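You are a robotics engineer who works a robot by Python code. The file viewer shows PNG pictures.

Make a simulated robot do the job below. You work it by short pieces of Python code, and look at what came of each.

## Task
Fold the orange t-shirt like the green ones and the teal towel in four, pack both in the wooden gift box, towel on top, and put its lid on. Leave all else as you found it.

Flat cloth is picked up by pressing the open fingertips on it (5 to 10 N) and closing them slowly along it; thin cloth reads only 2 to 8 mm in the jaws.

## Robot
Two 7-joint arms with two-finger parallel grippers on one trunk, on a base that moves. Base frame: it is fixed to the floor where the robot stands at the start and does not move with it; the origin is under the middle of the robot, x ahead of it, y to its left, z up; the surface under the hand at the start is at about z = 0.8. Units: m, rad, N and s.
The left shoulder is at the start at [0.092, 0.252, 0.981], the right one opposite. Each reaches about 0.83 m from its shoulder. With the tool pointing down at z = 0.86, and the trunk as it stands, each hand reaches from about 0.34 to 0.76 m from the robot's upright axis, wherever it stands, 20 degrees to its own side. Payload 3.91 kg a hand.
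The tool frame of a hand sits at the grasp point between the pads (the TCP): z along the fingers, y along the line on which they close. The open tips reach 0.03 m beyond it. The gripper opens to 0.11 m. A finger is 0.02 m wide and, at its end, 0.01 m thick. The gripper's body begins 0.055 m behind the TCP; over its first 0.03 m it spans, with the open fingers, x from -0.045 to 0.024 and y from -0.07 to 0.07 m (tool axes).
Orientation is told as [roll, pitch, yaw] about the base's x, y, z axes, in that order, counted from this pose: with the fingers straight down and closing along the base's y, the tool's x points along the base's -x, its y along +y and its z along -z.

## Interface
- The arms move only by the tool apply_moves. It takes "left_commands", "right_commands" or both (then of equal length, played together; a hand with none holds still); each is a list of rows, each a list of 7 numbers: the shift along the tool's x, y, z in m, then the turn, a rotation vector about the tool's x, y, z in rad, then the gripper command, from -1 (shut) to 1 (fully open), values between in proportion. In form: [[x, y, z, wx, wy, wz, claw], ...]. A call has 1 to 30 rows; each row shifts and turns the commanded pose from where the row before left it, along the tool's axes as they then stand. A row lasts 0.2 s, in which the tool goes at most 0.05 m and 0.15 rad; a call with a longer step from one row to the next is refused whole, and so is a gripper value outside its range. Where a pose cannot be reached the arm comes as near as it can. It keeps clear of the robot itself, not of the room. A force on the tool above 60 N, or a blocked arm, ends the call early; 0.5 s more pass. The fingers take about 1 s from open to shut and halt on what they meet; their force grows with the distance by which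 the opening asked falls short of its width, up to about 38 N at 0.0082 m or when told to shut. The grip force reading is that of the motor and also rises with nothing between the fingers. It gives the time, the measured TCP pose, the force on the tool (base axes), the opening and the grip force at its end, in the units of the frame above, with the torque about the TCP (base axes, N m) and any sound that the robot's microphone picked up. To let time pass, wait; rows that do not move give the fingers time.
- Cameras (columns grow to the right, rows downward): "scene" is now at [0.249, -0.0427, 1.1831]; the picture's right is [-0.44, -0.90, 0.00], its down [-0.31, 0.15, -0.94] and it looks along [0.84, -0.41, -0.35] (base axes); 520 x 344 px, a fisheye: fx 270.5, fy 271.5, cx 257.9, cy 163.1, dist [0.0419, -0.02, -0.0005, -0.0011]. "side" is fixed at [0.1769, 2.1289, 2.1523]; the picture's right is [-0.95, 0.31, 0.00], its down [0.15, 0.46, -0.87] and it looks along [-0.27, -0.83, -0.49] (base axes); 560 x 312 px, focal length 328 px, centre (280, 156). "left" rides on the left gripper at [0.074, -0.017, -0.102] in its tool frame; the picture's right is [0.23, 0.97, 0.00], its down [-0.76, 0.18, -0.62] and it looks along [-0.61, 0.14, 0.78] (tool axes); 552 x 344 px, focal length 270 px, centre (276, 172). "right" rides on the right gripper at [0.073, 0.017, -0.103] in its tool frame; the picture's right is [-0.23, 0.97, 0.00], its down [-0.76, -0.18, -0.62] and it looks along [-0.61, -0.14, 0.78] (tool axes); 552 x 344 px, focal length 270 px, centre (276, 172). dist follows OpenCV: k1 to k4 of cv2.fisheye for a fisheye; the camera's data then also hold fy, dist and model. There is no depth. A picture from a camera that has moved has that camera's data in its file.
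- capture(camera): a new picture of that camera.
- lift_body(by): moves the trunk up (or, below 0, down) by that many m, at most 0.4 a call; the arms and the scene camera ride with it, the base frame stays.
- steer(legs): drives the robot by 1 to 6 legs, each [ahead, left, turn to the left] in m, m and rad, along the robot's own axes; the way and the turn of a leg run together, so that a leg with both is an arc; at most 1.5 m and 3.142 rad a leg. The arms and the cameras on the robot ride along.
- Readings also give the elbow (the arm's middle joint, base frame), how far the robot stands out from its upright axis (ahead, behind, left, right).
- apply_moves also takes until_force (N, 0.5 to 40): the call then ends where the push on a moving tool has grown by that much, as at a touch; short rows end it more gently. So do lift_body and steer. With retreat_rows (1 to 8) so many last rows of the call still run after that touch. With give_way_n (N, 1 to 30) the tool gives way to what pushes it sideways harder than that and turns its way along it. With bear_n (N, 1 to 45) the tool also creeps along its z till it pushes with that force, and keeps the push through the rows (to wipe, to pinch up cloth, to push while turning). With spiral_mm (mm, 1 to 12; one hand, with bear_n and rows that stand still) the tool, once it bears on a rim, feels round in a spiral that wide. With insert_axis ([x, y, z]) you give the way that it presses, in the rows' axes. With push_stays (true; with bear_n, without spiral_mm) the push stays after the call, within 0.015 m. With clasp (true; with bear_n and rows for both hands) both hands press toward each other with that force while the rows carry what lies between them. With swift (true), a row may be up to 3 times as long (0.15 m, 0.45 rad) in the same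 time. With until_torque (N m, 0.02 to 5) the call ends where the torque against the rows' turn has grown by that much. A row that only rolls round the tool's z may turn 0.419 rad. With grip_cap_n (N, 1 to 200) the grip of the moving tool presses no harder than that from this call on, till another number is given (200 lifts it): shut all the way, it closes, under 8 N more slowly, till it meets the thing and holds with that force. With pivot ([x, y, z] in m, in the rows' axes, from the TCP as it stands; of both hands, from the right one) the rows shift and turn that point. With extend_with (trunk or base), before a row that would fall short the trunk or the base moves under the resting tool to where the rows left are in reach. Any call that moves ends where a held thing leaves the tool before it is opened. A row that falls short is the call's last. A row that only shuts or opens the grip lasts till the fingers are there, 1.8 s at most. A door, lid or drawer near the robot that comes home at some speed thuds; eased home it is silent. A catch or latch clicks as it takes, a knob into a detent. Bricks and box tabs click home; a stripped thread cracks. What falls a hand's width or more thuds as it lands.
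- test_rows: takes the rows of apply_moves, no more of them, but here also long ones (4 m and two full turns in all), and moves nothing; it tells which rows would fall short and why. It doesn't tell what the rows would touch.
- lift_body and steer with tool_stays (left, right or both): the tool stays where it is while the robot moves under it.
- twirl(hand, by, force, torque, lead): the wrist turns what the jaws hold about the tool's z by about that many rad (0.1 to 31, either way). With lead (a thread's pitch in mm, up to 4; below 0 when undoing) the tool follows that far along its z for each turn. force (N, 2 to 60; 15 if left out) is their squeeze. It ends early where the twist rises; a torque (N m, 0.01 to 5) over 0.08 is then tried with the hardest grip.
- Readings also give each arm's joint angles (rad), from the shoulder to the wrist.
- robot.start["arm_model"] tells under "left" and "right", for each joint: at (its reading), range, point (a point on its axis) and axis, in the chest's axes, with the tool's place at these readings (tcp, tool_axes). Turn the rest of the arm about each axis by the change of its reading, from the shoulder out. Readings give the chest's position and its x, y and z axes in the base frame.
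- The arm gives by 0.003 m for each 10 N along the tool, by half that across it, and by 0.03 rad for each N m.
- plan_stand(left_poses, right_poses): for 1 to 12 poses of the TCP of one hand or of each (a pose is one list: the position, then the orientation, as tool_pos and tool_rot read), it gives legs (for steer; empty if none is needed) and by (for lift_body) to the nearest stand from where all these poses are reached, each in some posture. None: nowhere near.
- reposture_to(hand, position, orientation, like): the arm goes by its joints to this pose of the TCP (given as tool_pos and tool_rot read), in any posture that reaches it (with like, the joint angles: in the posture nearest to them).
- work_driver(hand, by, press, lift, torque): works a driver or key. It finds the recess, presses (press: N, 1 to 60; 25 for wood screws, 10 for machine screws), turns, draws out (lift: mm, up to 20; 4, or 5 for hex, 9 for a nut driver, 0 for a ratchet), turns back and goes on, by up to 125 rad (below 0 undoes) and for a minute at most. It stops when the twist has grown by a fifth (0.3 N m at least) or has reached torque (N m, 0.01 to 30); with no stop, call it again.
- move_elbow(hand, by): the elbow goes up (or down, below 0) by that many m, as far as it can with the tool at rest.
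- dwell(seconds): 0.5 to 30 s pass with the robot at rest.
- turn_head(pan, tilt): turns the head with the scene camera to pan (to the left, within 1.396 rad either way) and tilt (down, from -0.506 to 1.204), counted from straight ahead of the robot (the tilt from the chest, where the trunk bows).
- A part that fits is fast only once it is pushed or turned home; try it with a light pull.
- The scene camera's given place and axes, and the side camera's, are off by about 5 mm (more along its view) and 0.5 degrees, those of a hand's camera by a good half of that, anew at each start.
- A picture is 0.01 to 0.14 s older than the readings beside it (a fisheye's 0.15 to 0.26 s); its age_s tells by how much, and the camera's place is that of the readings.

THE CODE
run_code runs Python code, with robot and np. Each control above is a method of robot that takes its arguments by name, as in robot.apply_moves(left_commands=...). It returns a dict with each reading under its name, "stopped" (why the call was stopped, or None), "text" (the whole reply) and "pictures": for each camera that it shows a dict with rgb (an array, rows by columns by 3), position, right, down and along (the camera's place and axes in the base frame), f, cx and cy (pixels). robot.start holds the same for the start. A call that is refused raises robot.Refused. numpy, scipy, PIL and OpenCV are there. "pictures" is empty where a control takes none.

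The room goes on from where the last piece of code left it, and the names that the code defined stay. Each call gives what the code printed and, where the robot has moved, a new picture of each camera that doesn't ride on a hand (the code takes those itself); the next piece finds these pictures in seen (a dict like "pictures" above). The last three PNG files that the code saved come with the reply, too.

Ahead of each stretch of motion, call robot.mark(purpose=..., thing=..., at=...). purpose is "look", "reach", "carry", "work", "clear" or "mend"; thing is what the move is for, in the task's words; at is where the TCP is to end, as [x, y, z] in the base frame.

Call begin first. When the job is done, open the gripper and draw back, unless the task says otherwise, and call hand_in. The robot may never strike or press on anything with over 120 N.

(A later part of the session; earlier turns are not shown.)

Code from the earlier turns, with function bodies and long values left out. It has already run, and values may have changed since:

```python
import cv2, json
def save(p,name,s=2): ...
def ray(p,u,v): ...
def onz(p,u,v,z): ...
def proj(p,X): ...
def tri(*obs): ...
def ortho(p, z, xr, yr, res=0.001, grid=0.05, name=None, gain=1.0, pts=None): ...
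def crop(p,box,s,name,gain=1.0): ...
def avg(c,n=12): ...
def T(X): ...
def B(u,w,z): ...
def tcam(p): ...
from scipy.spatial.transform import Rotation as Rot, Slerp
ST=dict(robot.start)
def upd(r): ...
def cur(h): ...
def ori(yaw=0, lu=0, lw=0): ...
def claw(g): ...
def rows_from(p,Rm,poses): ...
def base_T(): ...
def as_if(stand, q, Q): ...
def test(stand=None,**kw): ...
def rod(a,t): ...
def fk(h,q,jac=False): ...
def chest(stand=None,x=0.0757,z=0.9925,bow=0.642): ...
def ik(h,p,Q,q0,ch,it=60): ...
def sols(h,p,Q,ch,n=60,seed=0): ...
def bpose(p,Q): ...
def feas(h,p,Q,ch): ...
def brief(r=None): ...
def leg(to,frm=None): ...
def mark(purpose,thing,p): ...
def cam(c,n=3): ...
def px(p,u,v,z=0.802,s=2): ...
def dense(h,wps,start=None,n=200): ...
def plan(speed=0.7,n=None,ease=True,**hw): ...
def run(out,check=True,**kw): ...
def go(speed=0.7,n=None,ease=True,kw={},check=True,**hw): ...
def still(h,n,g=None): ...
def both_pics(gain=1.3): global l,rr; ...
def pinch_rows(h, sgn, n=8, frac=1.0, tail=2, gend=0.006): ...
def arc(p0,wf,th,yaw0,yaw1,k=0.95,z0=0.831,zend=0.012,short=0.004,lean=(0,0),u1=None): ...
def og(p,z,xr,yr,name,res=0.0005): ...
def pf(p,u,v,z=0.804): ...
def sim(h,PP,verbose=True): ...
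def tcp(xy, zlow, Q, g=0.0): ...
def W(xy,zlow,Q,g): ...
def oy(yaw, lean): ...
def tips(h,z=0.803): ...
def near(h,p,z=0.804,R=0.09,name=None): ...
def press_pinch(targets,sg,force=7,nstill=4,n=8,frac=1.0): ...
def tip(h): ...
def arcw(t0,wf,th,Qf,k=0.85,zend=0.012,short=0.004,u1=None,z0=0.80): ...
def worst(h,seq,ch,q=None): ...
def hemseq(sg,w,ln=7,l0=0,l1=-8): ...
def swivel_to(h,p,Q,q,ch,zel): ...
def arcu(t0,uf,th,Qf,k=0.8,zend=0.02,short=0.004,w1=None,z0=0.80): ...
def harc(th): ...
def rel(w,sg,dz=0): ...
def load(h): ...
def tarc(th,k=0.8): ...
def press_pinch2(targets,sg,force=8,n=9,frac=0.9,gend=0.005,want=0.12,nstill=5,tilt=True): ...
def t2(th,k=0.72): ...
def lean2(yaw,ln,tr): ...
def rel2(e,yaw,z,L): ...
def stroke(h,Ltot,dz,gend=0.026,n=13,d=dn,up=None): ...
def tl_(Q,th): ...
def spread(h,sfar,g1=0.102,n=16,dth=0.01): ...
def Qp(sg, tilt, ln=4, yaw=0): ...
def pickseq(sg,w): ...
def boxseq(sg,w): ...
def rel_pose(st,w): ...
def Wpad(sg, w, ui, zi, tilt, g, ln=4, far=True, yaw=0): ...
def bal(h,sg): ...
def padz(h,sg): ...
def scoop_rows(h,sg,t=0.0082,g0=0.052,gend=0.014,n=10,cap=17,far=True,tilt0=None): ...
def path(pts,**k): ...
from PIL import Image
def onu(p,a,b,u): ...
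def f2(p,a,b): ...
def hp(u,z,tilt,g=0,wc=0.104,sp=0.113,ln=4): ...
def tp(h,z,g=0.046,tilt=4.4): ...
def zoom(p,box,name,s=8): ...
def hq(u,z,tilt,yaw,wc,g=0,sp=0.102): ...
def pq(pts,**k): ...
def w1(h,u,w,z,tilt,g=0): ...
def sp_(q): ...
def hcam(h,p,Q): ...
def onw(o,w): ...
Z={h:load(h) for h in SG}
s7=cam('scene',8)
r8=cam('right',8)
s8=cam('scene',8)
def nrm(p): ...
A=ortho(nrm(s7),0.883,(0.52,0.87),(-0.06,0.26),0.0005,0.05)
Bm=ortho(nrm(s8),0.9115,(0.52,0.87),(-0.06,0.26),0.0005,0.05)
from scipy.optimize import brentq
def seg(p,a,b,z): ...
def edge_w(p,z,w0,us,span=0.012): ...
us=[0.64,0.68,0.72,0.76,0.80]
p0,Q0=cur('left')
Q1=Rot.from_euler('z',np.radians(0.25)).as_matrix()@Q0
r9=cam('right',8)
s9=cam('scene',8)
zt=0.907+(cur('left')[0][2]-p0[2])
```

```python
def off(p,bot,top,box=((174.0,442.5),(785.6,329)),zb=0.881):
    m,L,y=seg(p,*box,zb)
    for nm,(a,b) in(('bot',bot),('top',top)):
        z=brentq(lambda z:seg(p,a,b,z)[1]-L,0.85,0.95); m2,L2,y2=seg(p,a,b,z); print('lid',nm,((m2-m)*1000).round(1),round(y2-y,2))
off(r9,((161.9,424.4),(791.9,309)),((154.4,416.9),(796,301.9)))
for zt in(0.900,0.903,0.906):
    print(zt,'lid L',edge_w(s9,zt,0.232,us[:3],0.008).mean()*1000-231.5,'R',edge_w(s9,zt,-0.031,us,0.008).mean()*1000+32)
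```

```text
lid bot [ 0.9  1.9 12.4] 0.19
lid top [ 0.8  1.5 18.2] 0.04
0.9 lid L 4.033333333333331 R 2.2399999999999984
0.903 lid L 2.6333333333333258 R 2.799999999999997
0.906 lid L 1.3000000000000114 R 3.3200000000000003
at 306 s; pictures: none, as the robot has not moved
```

```python
p0,Q0=cur('left')
ps=[(p0+[-0.0008,-0.0022,0],Q0,0)]+[(p0+[-0.0008,-0.0022,-dz],Q0,0) for dz in np.arange(0.002,0.0181,0.002)]
mark('carry','lid of the gift box',(0.675,0.0985,0.929))
r=run({'left_commands':rows_from(p0,Q0,ps)},until_force=5)
print(r['text'][-600:])
print(load('left')[0]-Z['left'][0],load('left')[1]-Z['left'][1],cur('left')[0]*1000)
r10=cam('right',8); s10=cam('scene',8)
zoom(r10,(130,360,250,480),'a.png',16); zoom(r10,(710,250,830,370),'b.png',16); zoom(r10,(100,220,860,540),'c.png',3)
```

```text
STOPPED stopped in row 8 (left hand): the force on the tool changed by as much as was asked; the commanded pose now lies on the row's line, as far along as the tool got
left [0.675 0.099 0.934] z [ 0.001 -0.005 -1.   ] y [-0.011  1.    -0.005] gap 0.0157 F [ 0.224 -0.346 -3.7  ] elb [0.747 0.4   1.121] q [ 1.922  0.616 -1.555  2.222  1.48  -1.583  1.915]
right [ 0.681 -0.125  0.995] z [ 0.     0.073 -0.997] y [-1.     0.001  0.   ] gap 0.0051 F [0.095 0.032 0.   ] elb [ 0.509 -0.394  1.157] q [ 2.039  0.578 -1.487  1.951  1.658 -1.59  -0.49 ]
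base [ 0.291  0.102 -0.294] t 307.6
   left joints allow a turn about the tool's z of [4.887, -1.047]
   stopped in row 8 (left hand) the force on the tool changed by as much as was asked; the commanded pose now lies on the row's line, as far along as the tool got
39, 0.578, -1.487, 1.951, 1.658, -1.59, -0.49]
right_elbow: [0.355, -0.5371, 1.1569]
left joints allow a turn about the tool's z of: [4.887, -1.047]
trunk travel left (down, up): [-0.411, 0.103]
robot x, y, heading: [0.3086, 0.0027, -0.622]
stands out: [0.5, 0.29, 0.48, 0.47]
chest position: [0.342, -0.0228, 1.1575]
chest axes: [[0.7298, -0.5293, -0.4327], [0.5871, 0.8095, 0.0], [0.3503, -0.254, 0.9015]]
head pan, tilt: [-0.101, 1.051]
stopped in row 8 (left hand): the force on the tool changed by as much as was asked; the commanded pose now lies on the row's line, as far along as the tool got
[0.318 0.022 3.002] [ 0.006 -0.013 -0.02 ] [675.302  98.711 934.   ]
at 308 s; pictures: scene, side, a.png, b.png, c.png
```

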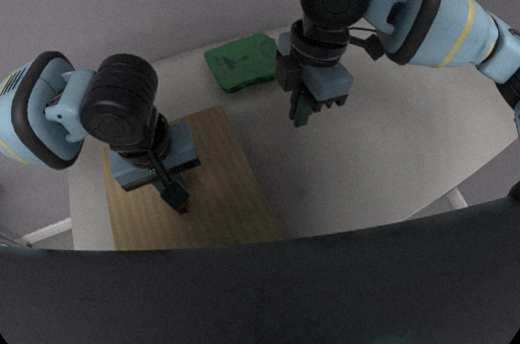

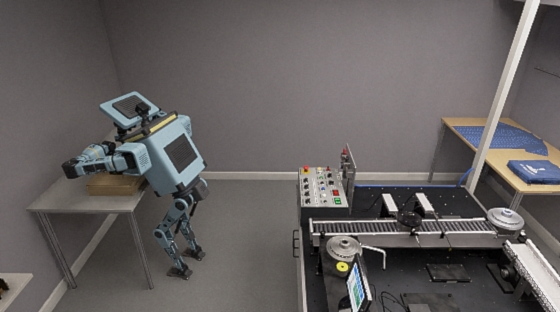

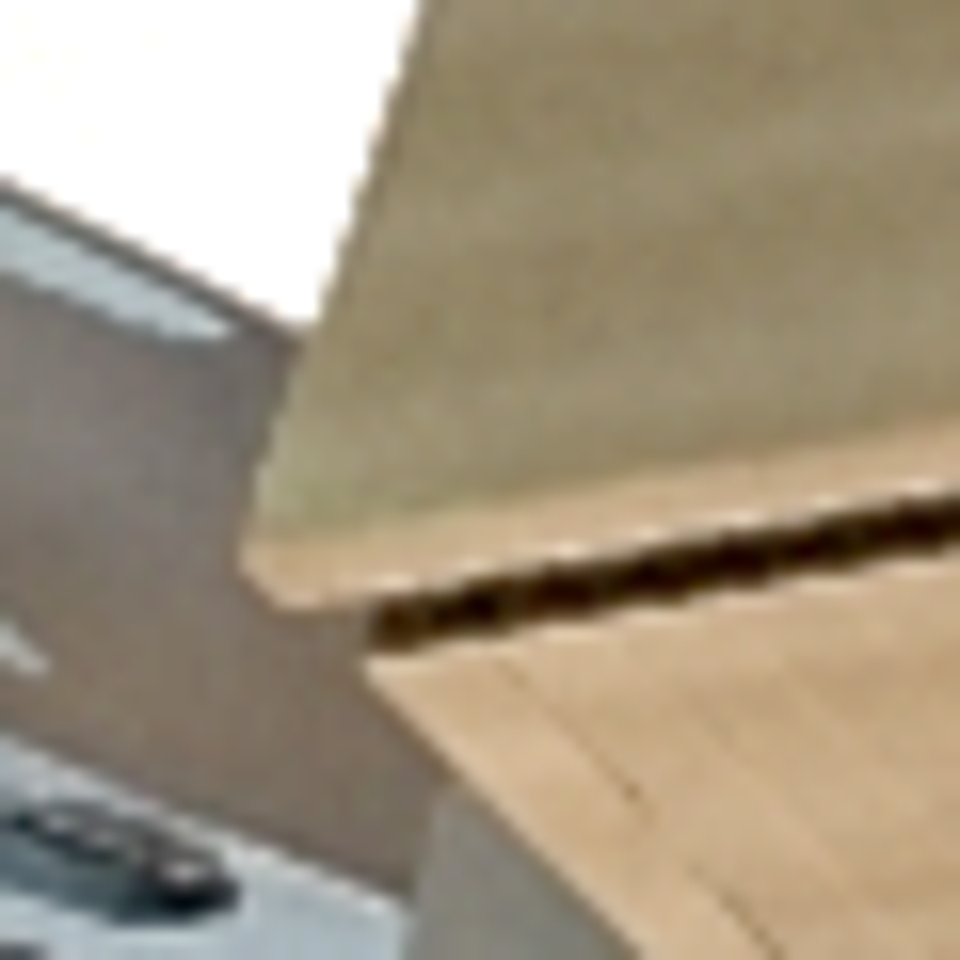

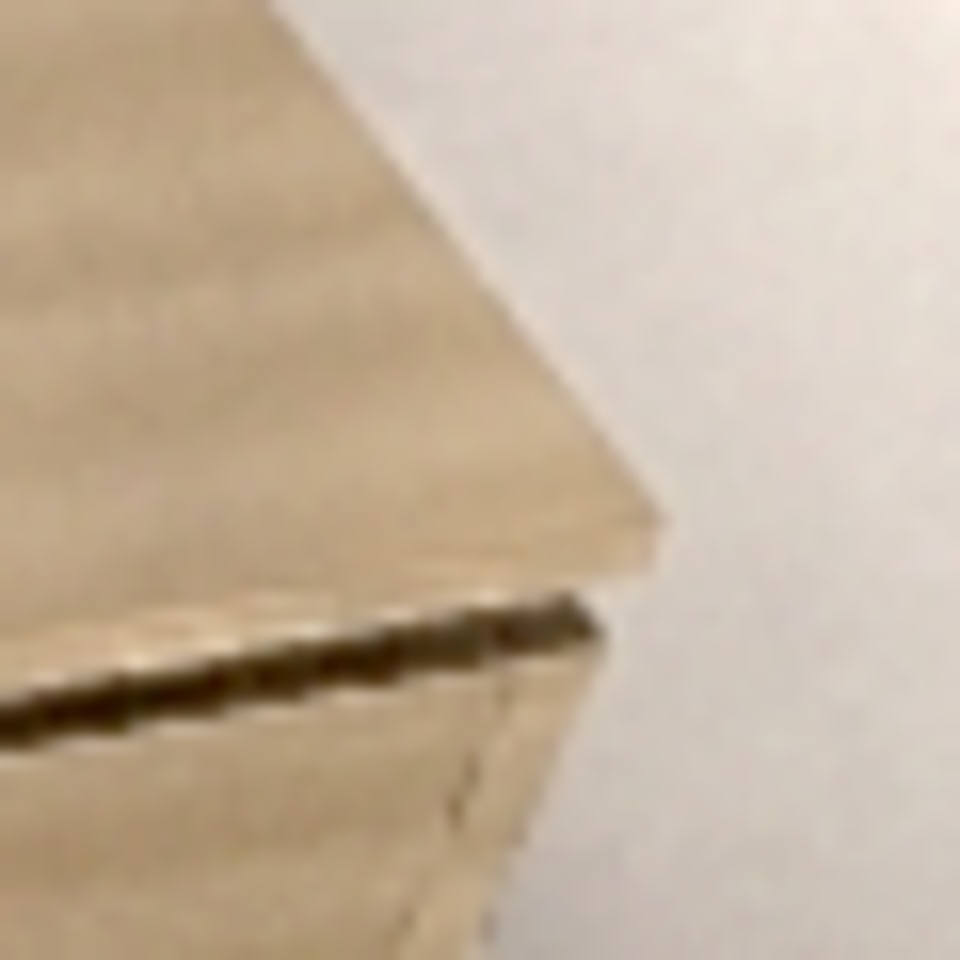

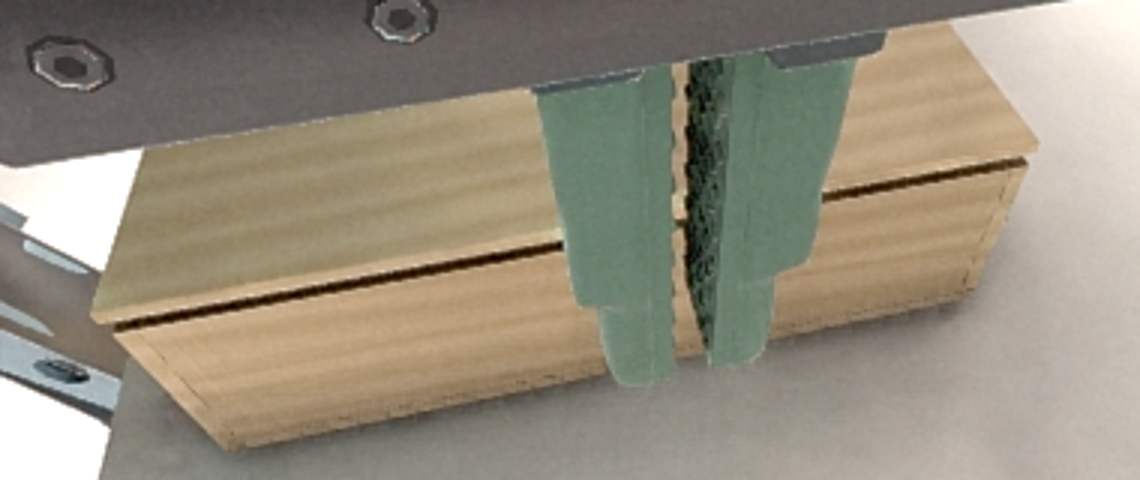

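```python
off(r10,((165.6,436),(790.6,321.5)),((160,429.4),(793.4,314.8)))
for zt in(0.892,0.895,0.898):
    print(zt,'lid L',edge_w(s10,zt,0.232,us[:3],0.008).mean()*1000-231.5,'R',edge_w(s10,zt,-0.031,us,0.008).mean()*1000+32)
l10=cam('left',8); both_pics()
sd=cam('side',10); a=np.clip(255*(sd['rgb'].astype(float)/200)**0.8,0,255).astype(np.uint8)
Image.fromarray(a[160:210,75:155]).resize((80*14,50*14),Image.BICUBIC).save('c.png')
```

```text
lid bot [ 0.  -1.   6.7] -0.04
lid top [ 0.1 -0.8 11.5] -0.08
0.892 lid L -1.7666666666666515 R -2.240000000000009
0.895 lid L -3.2333333333333485 R -1.4799999999999969
0.898 lid L -4.566666666666691 R -1.0
at 308 s; pictures: left.png, right.png, c.png
```

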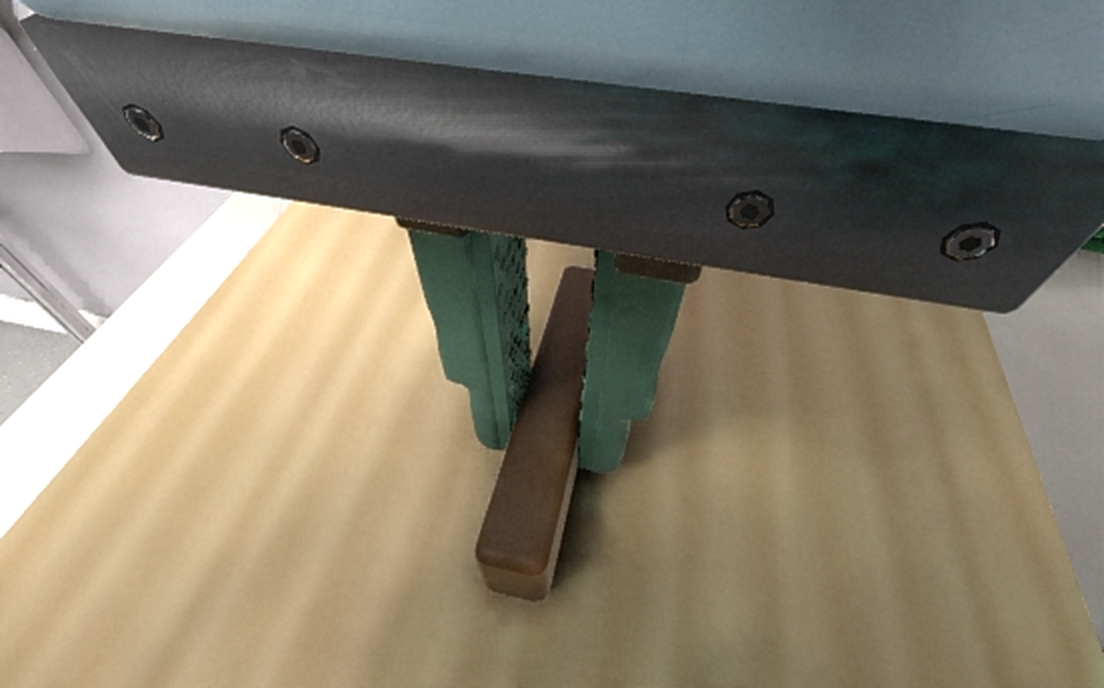

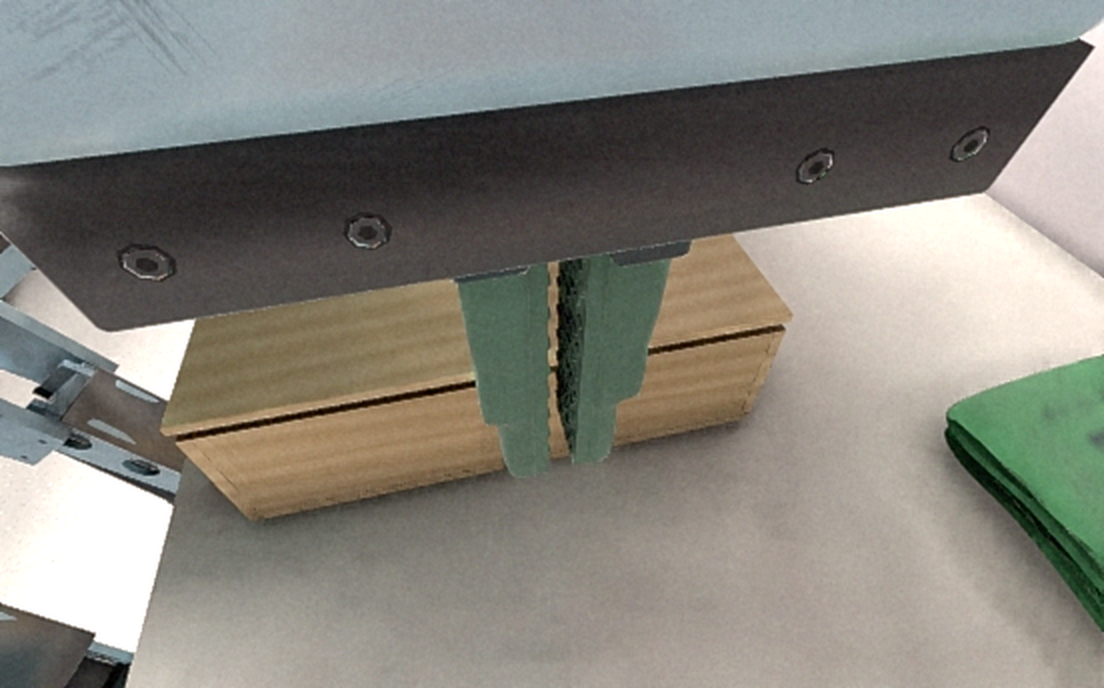

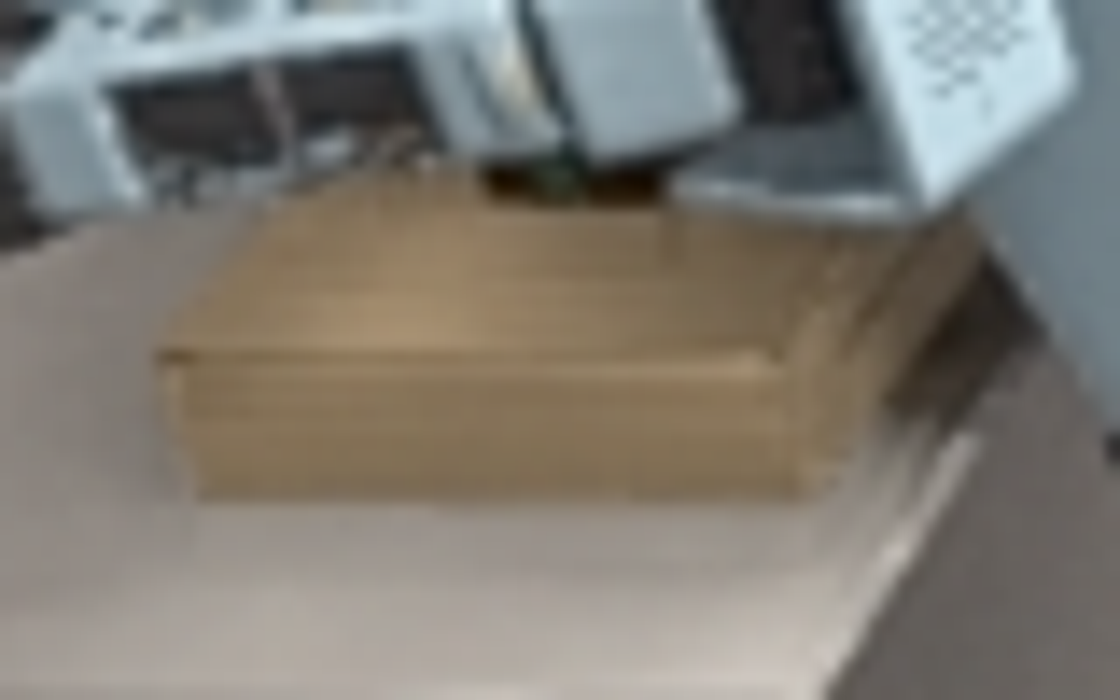

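```python
p0,Q0=cur('left')
ps=[(p0+[0,0.0004,-0.002],Q0,0),(p0+[0,0.0008,-0.004],Q0,0),(p0+[0,0.0008,-0.006],Q0,0)]
mark('work','lid of the gift box',(0.6753,0.0995,0.927))
r=run({'left_commands':rows_from(p0,Q0,ps)+still('left',6,0)},bear_n=15)
print(r['text'][-300:])
print(load('left')[0]-Z['left'][0],load('left')[1]-Z['left'][1],cur('left')[0]*1000)
r11=cam('right',8); s11=cam('scene',8)
zoom(r11,(130,360,250,480),'a.png',16); zoom(r11,(710,250,830,370),'b.png',16); zoom(r11,(100,220,860,540),'c.png',3)
```

```text
left [0.675 0.099 0.929] z [ 0.    -0.003 -1.   ] y [-0.012  1.    -0.003] gap 0.0154 F [-0.01   1.581 12.1  ] elb [0.746 0.4   1.118] q [ 1.909  0.618 -1.559  2.218  1.468 -1.581  1.911]
right [ 0.68  -0.125  0.995] z [ 0.     0.073 -0.997] y [-1.     0.001  0.   ] gap 0.0051 F [ 0.157  0.159 -0.1  ] elb [ 0.51  -0.394  1.158] q [ 2.039  0.578 -1.487  1.951  1.658 -1.588 -0.49 ]
base [ 0.291  0.102 -0.294] t 309.5
   left_mean force [0.68, 1.75, 12.9]
   right_mean force [0.14, 0.1, -0.05]
   left joints allow a turn about the tool's z of [4.887, -1.047]
 -1.047]
trunk travel left (down, up): [-0.411, 0.103]
robot x, y, heading: [0.3086, 0.0028, -0.622]
stands out: [0.5, 0.29, 0.48, 0.47]
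chest position: [0.3414, -0.0225, 1.1574]
chest axes: [[0.7301, -0.5294, -0.4321], [0.587, 0.8096, 0.0], [0.3498, -0.2536, 0.9018]]
head pan, tilt: [-0.101, 1.051]
[  0.525   1.897 -12.805] [-0.069 -0.051 -0.02 ] [674.824  99.182 929.1  ]
at 310 s; pictures: scene, side, a.png, b.png, c.png
```

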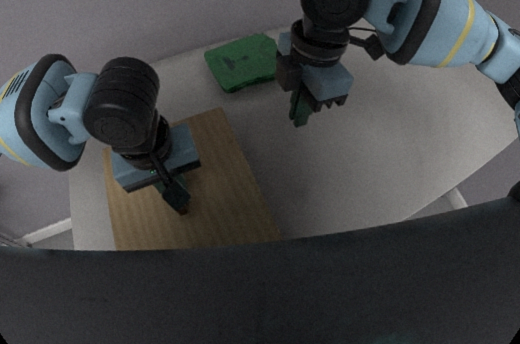

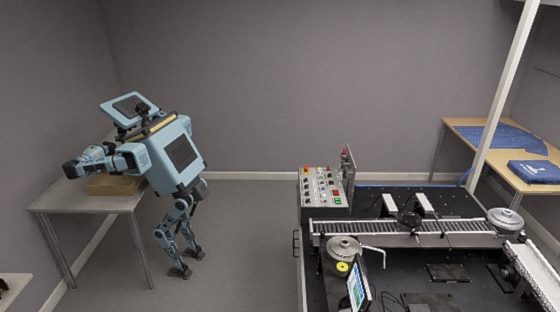

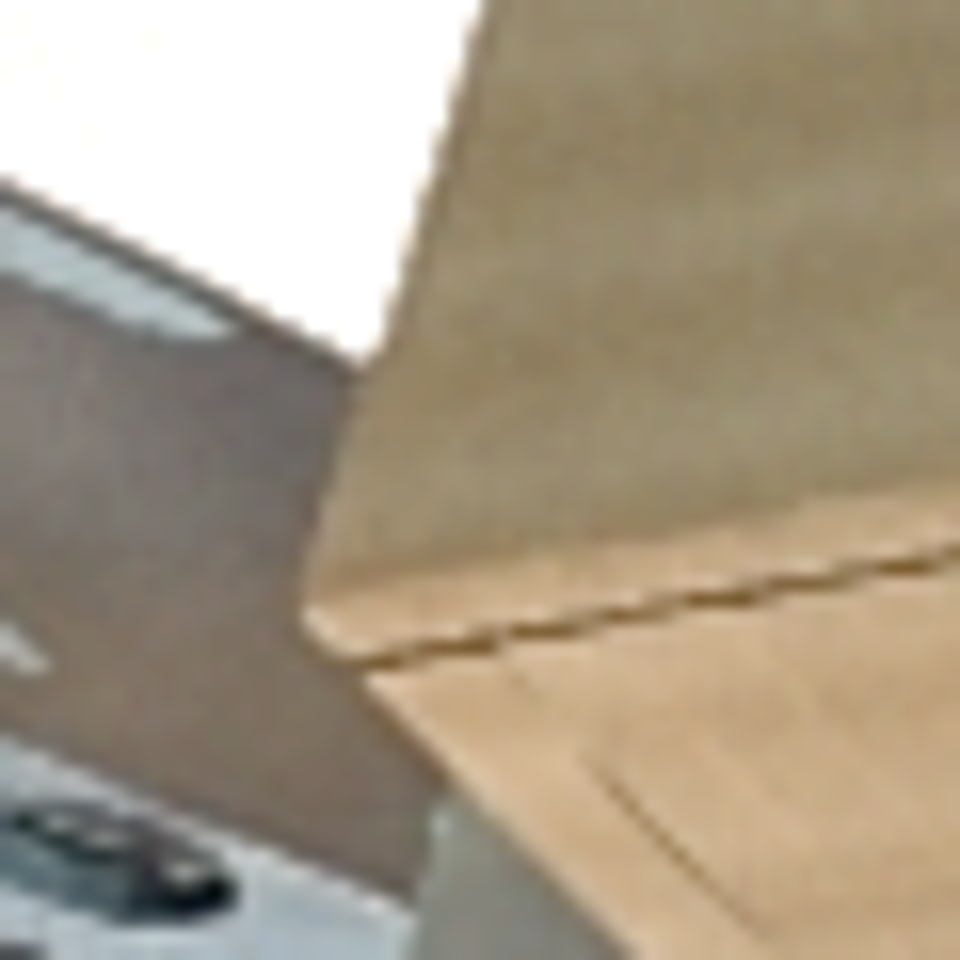

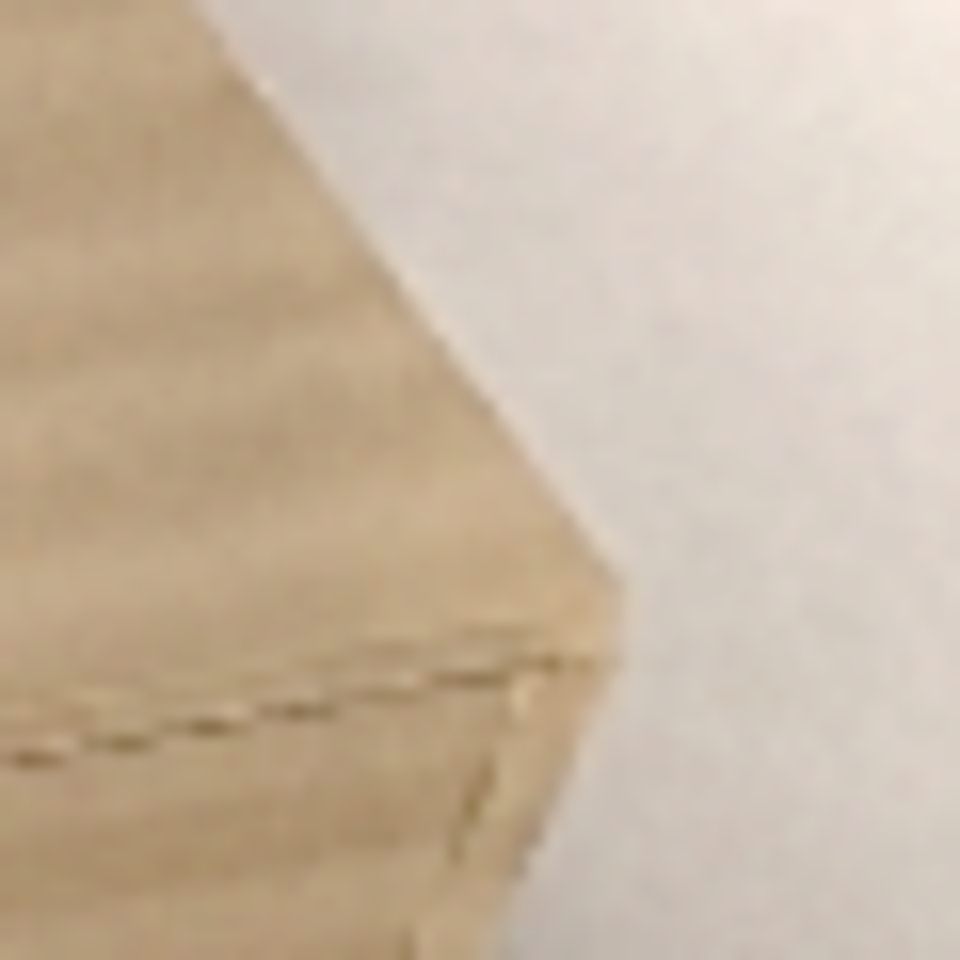

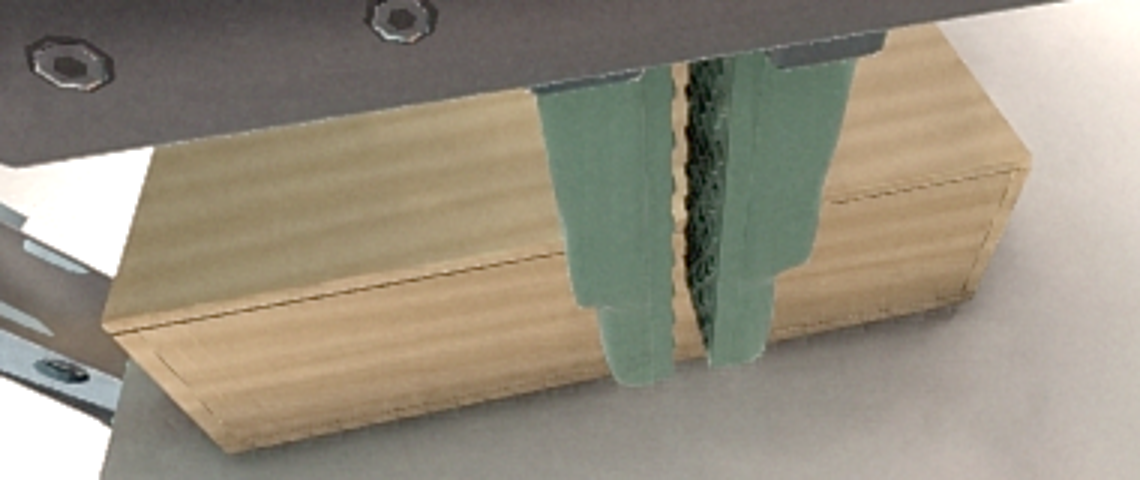

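```python
p0,Q0=cur('left')
mark('clear','lid of the gift box',(0.66,0.33,1.04))
ps=[(p0+[0,0,0.0035],Q0,0.0),(p0+[0,0,0.0035],Q0,0.025),(p0+[0,0,0.0035],Q0,0.045),(p0+[0,0,0.006],Q0,0.055)]
r=run({'left_commands':rows_from(p0,Q0,ps)})
if not r['stopped'] and ST['left_finger_gap']>0.035:
    p0,Q0=cur('left'); pr,Qr=cur('right')
    r=go(speed=0.7,left=[(p0+[0,0,0.05],Q0,0.07),((0.67,0.19,1.025),oy(-20,0),0.095),((0.66,0.33,1.04),oy(-60,0),0.11)],
         right=[(pr+[-0.003,-0.008,0.01],Qr,0.03),(pr+[-0.01,-0.03,0.03],Qr,0.07),(pr+[-0.02,-0.06,0.045],Qr,0.11)])
both_pics(); s2=cam('scene',6)
a=np.clip(255*(s2['rgb'].astype(float)/170)**0.8,0,255).astype(np.uint8); save(a,'sc.png')
```

```text
left [0.675 0.099 0.929] z [ 0.    -0.002 -1.   ] y [-0.012  1.    -0.002] gap 0.0545 F [-0.123 -0.57  -0.1  ] elb [0.746 0.4   1.118] q [ 1.909  0.616 -1.557  2.22   1.47  -1.583  1.913]
right [ 0.681 -0.125  0.995] z [ 0.     0.073 -0.997] y [-1.     0.001  0.   ] gap 0.0051 F [0.157 0.159 0.   ] elb [ 0.51  -0.394  1.158] q [ 2.039  0.578 -1.487  1.951  1.658 -1.59  -0.49 ]
base [ 0.291  0.102 -0.294] t 311.0
   left joints allow a turn about the tool's z of [4.887, -1.047]
NOT RUN: left hand would fall short: row 13, 15 (row 13: joint 4 at its end (1 is at the shoulder); short by 0.014 m and 0.07 rad; the last pose is in reach with the trunk moved by -0.05 m; with extend_with the robot looks for a place from which the rows are in reach)
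at 311 s; pictures: scene, side, left.png, right.png, sc.png
```

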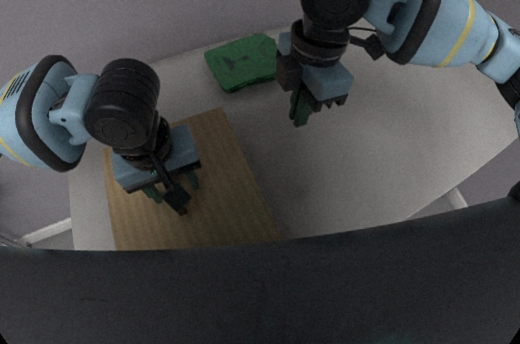

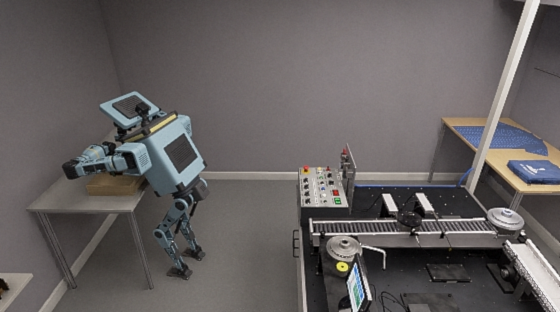

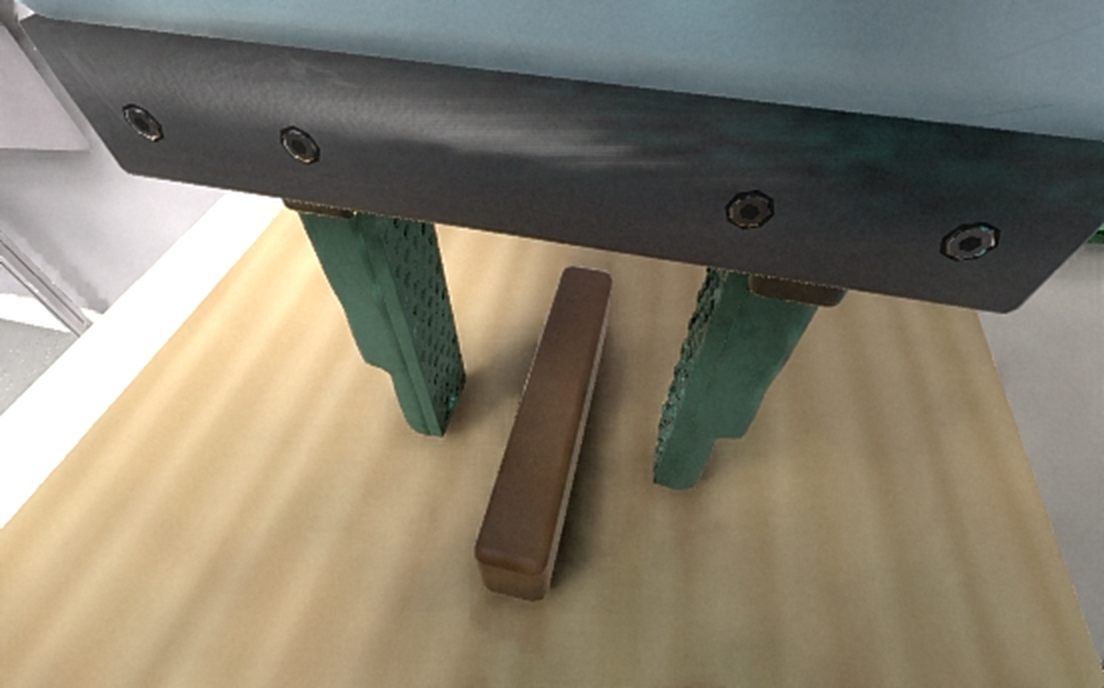

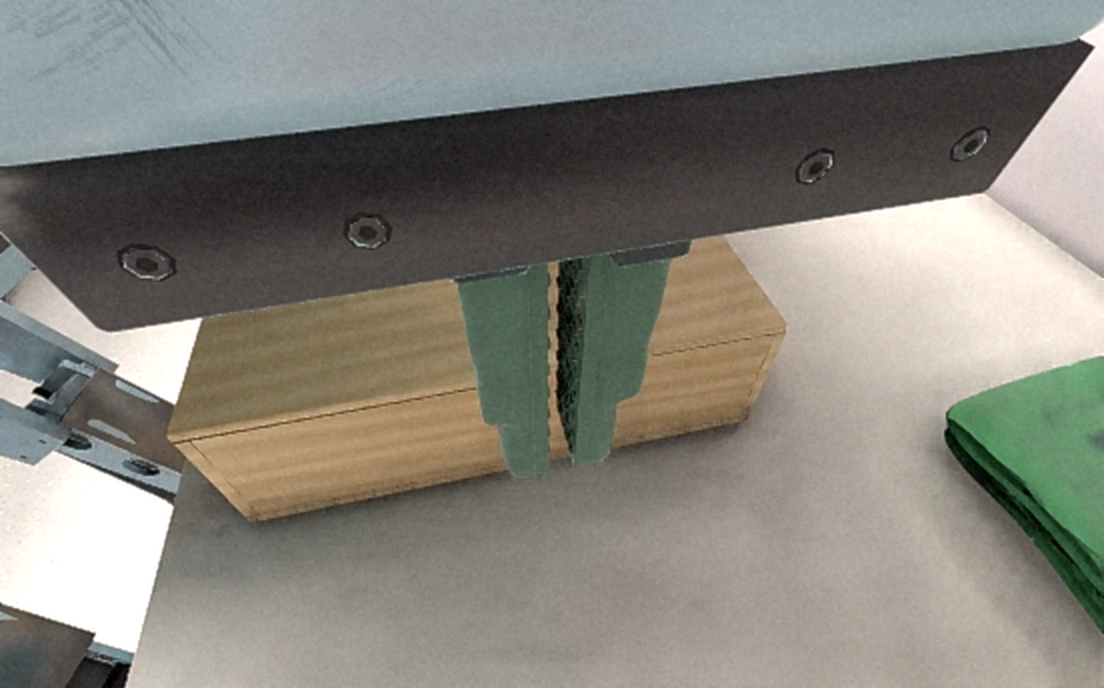

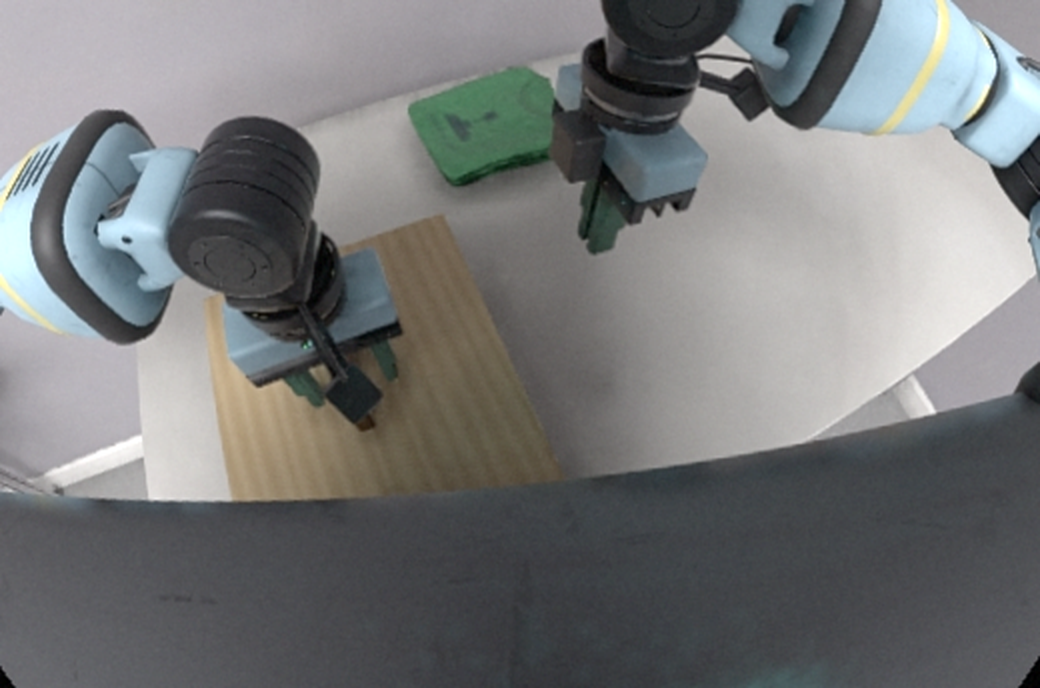

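```python
p0,Q0=cur('left'); pr,Qr=cur('right')
mark('clear','lid of the gift box',(0.75,0.35,1.05))
r=go(speed=0.7,left=[(p0+[0,0,0.05],Q0,0.07),((0.705,0.19,1.025),oy(-22,0),0.095),((0.75,0.35,1.05),oy(-65,0),0.11)],
         right=[(pr+[-0.003,-0.008,0.01],Qr,0.03),(pr+[-0.01,-0.03,0.03],Qr,0.07),(pr+[-0.02,-0.06,0.05],Qr,0.11)])
both_pics(); s2=cam('scene',6)
a=np.clip(255*(s2['rgb'].astype(float)/170)**0.8,0,255).astype(np.uint8); save(a,'sc.png')
```

```text
left [0.749 0.35  1.051] z [ 0.001 -0.002 -1.   ] y [0.904 0.428 0.   ] gap 0.1096 F [-0.312 -0.634 -0.7  ] elb [0.599 0.607 1.157] q [ 1.99   1.398 -1.227  2.215  1.763 -1.824  0.01 ]
right [ 0.66  -0.185  1.045] z [ 0.001  0.071 -0.997] y [-1.    -0.    -0.001] gap 0.1099 F [0.22  0.286 0.   ] elb [ 0.464 -0.43   1.176] q [ 2.1    0.747 -1.403  1.998  1.759 -1.686 -0.595]
base [ 0.291  0.102 -0.294] t 315.2
   left joints allow a turn about the tool's z of [2.967, -2.967]
   right joints allow a turn about the tool's z of [3.665, -2.443]
at 315 s; pictures: scene, side, left.png, right.png, sc.png
```

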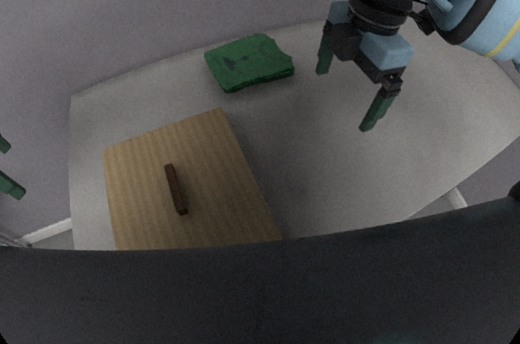

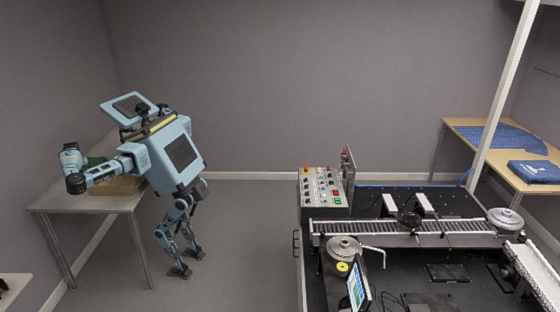

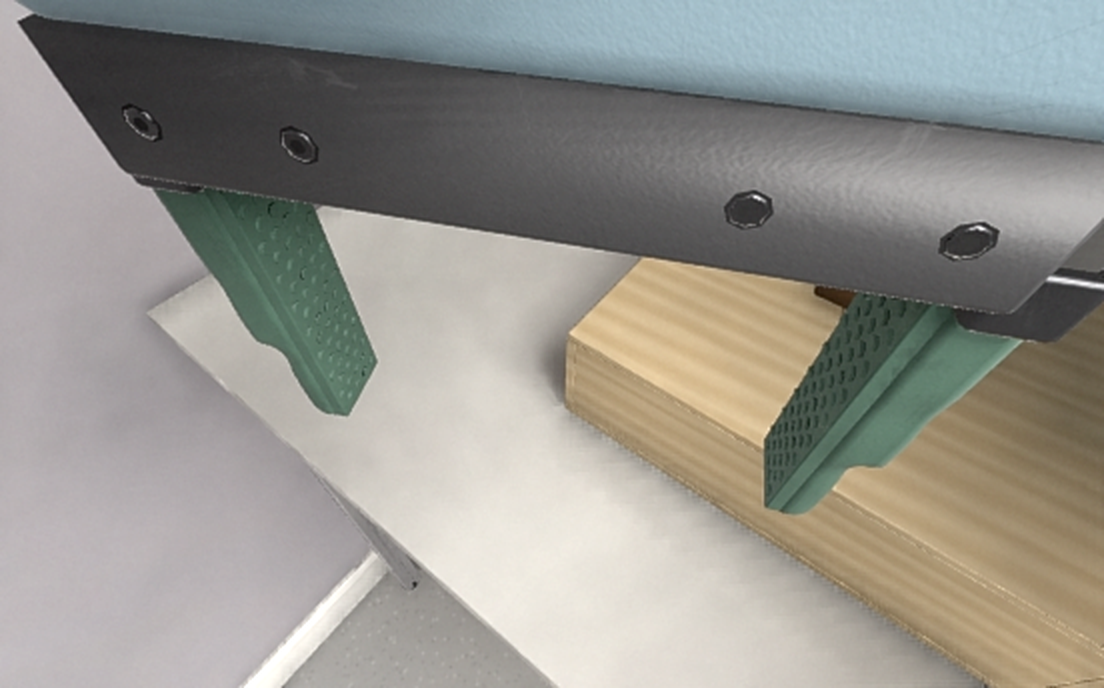

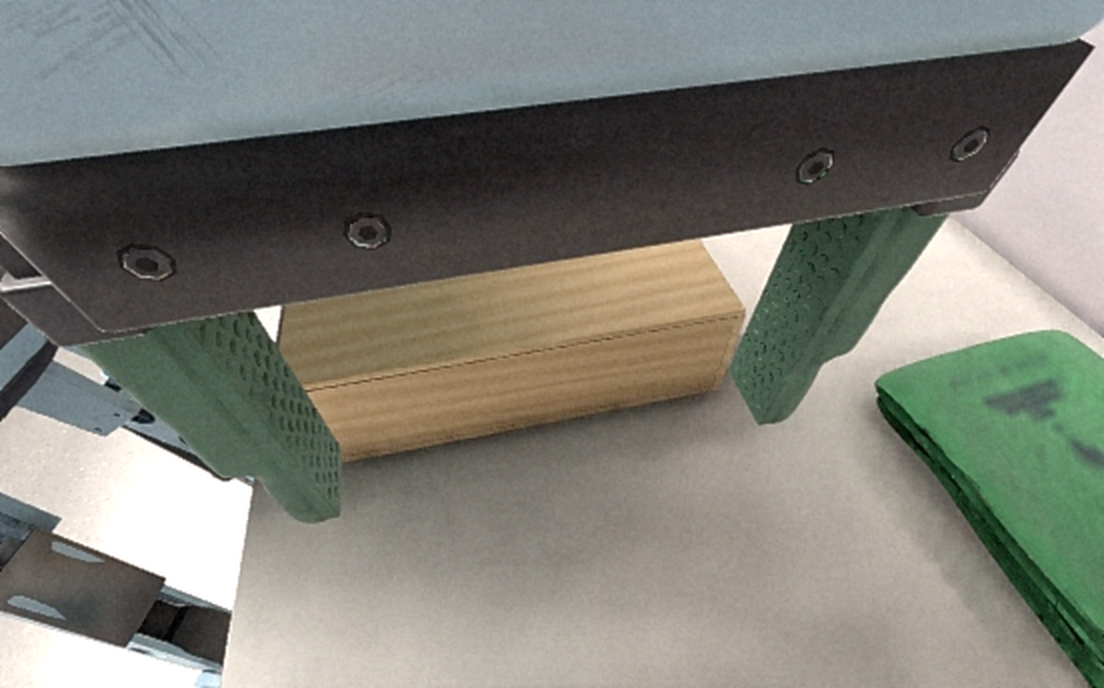

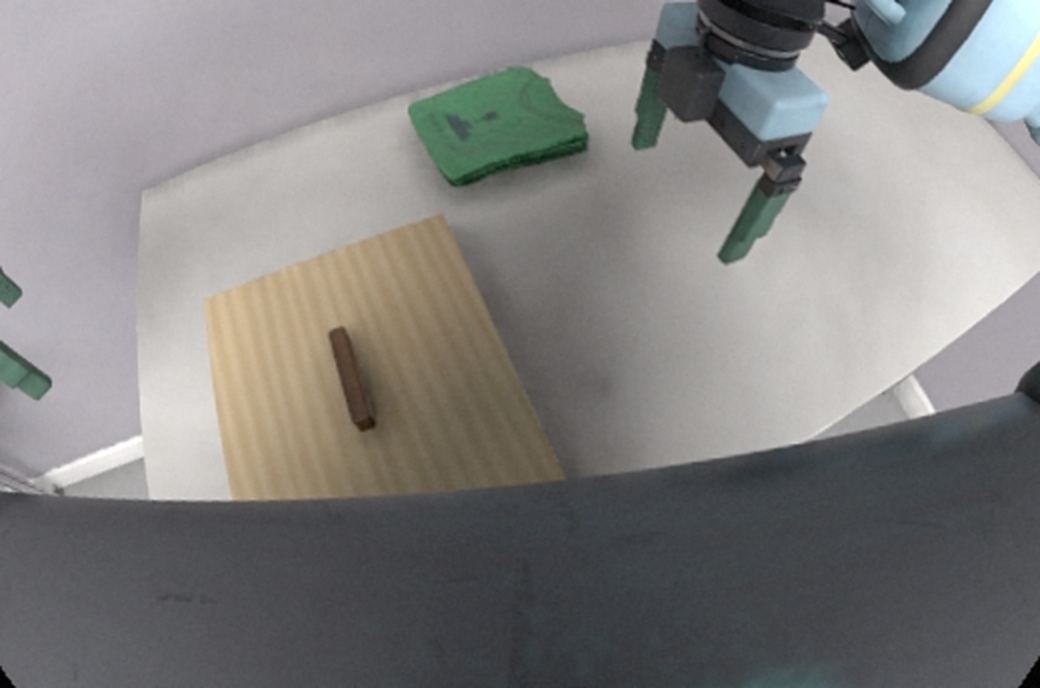

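Request:
hand_in()

```text
Handed in.
```

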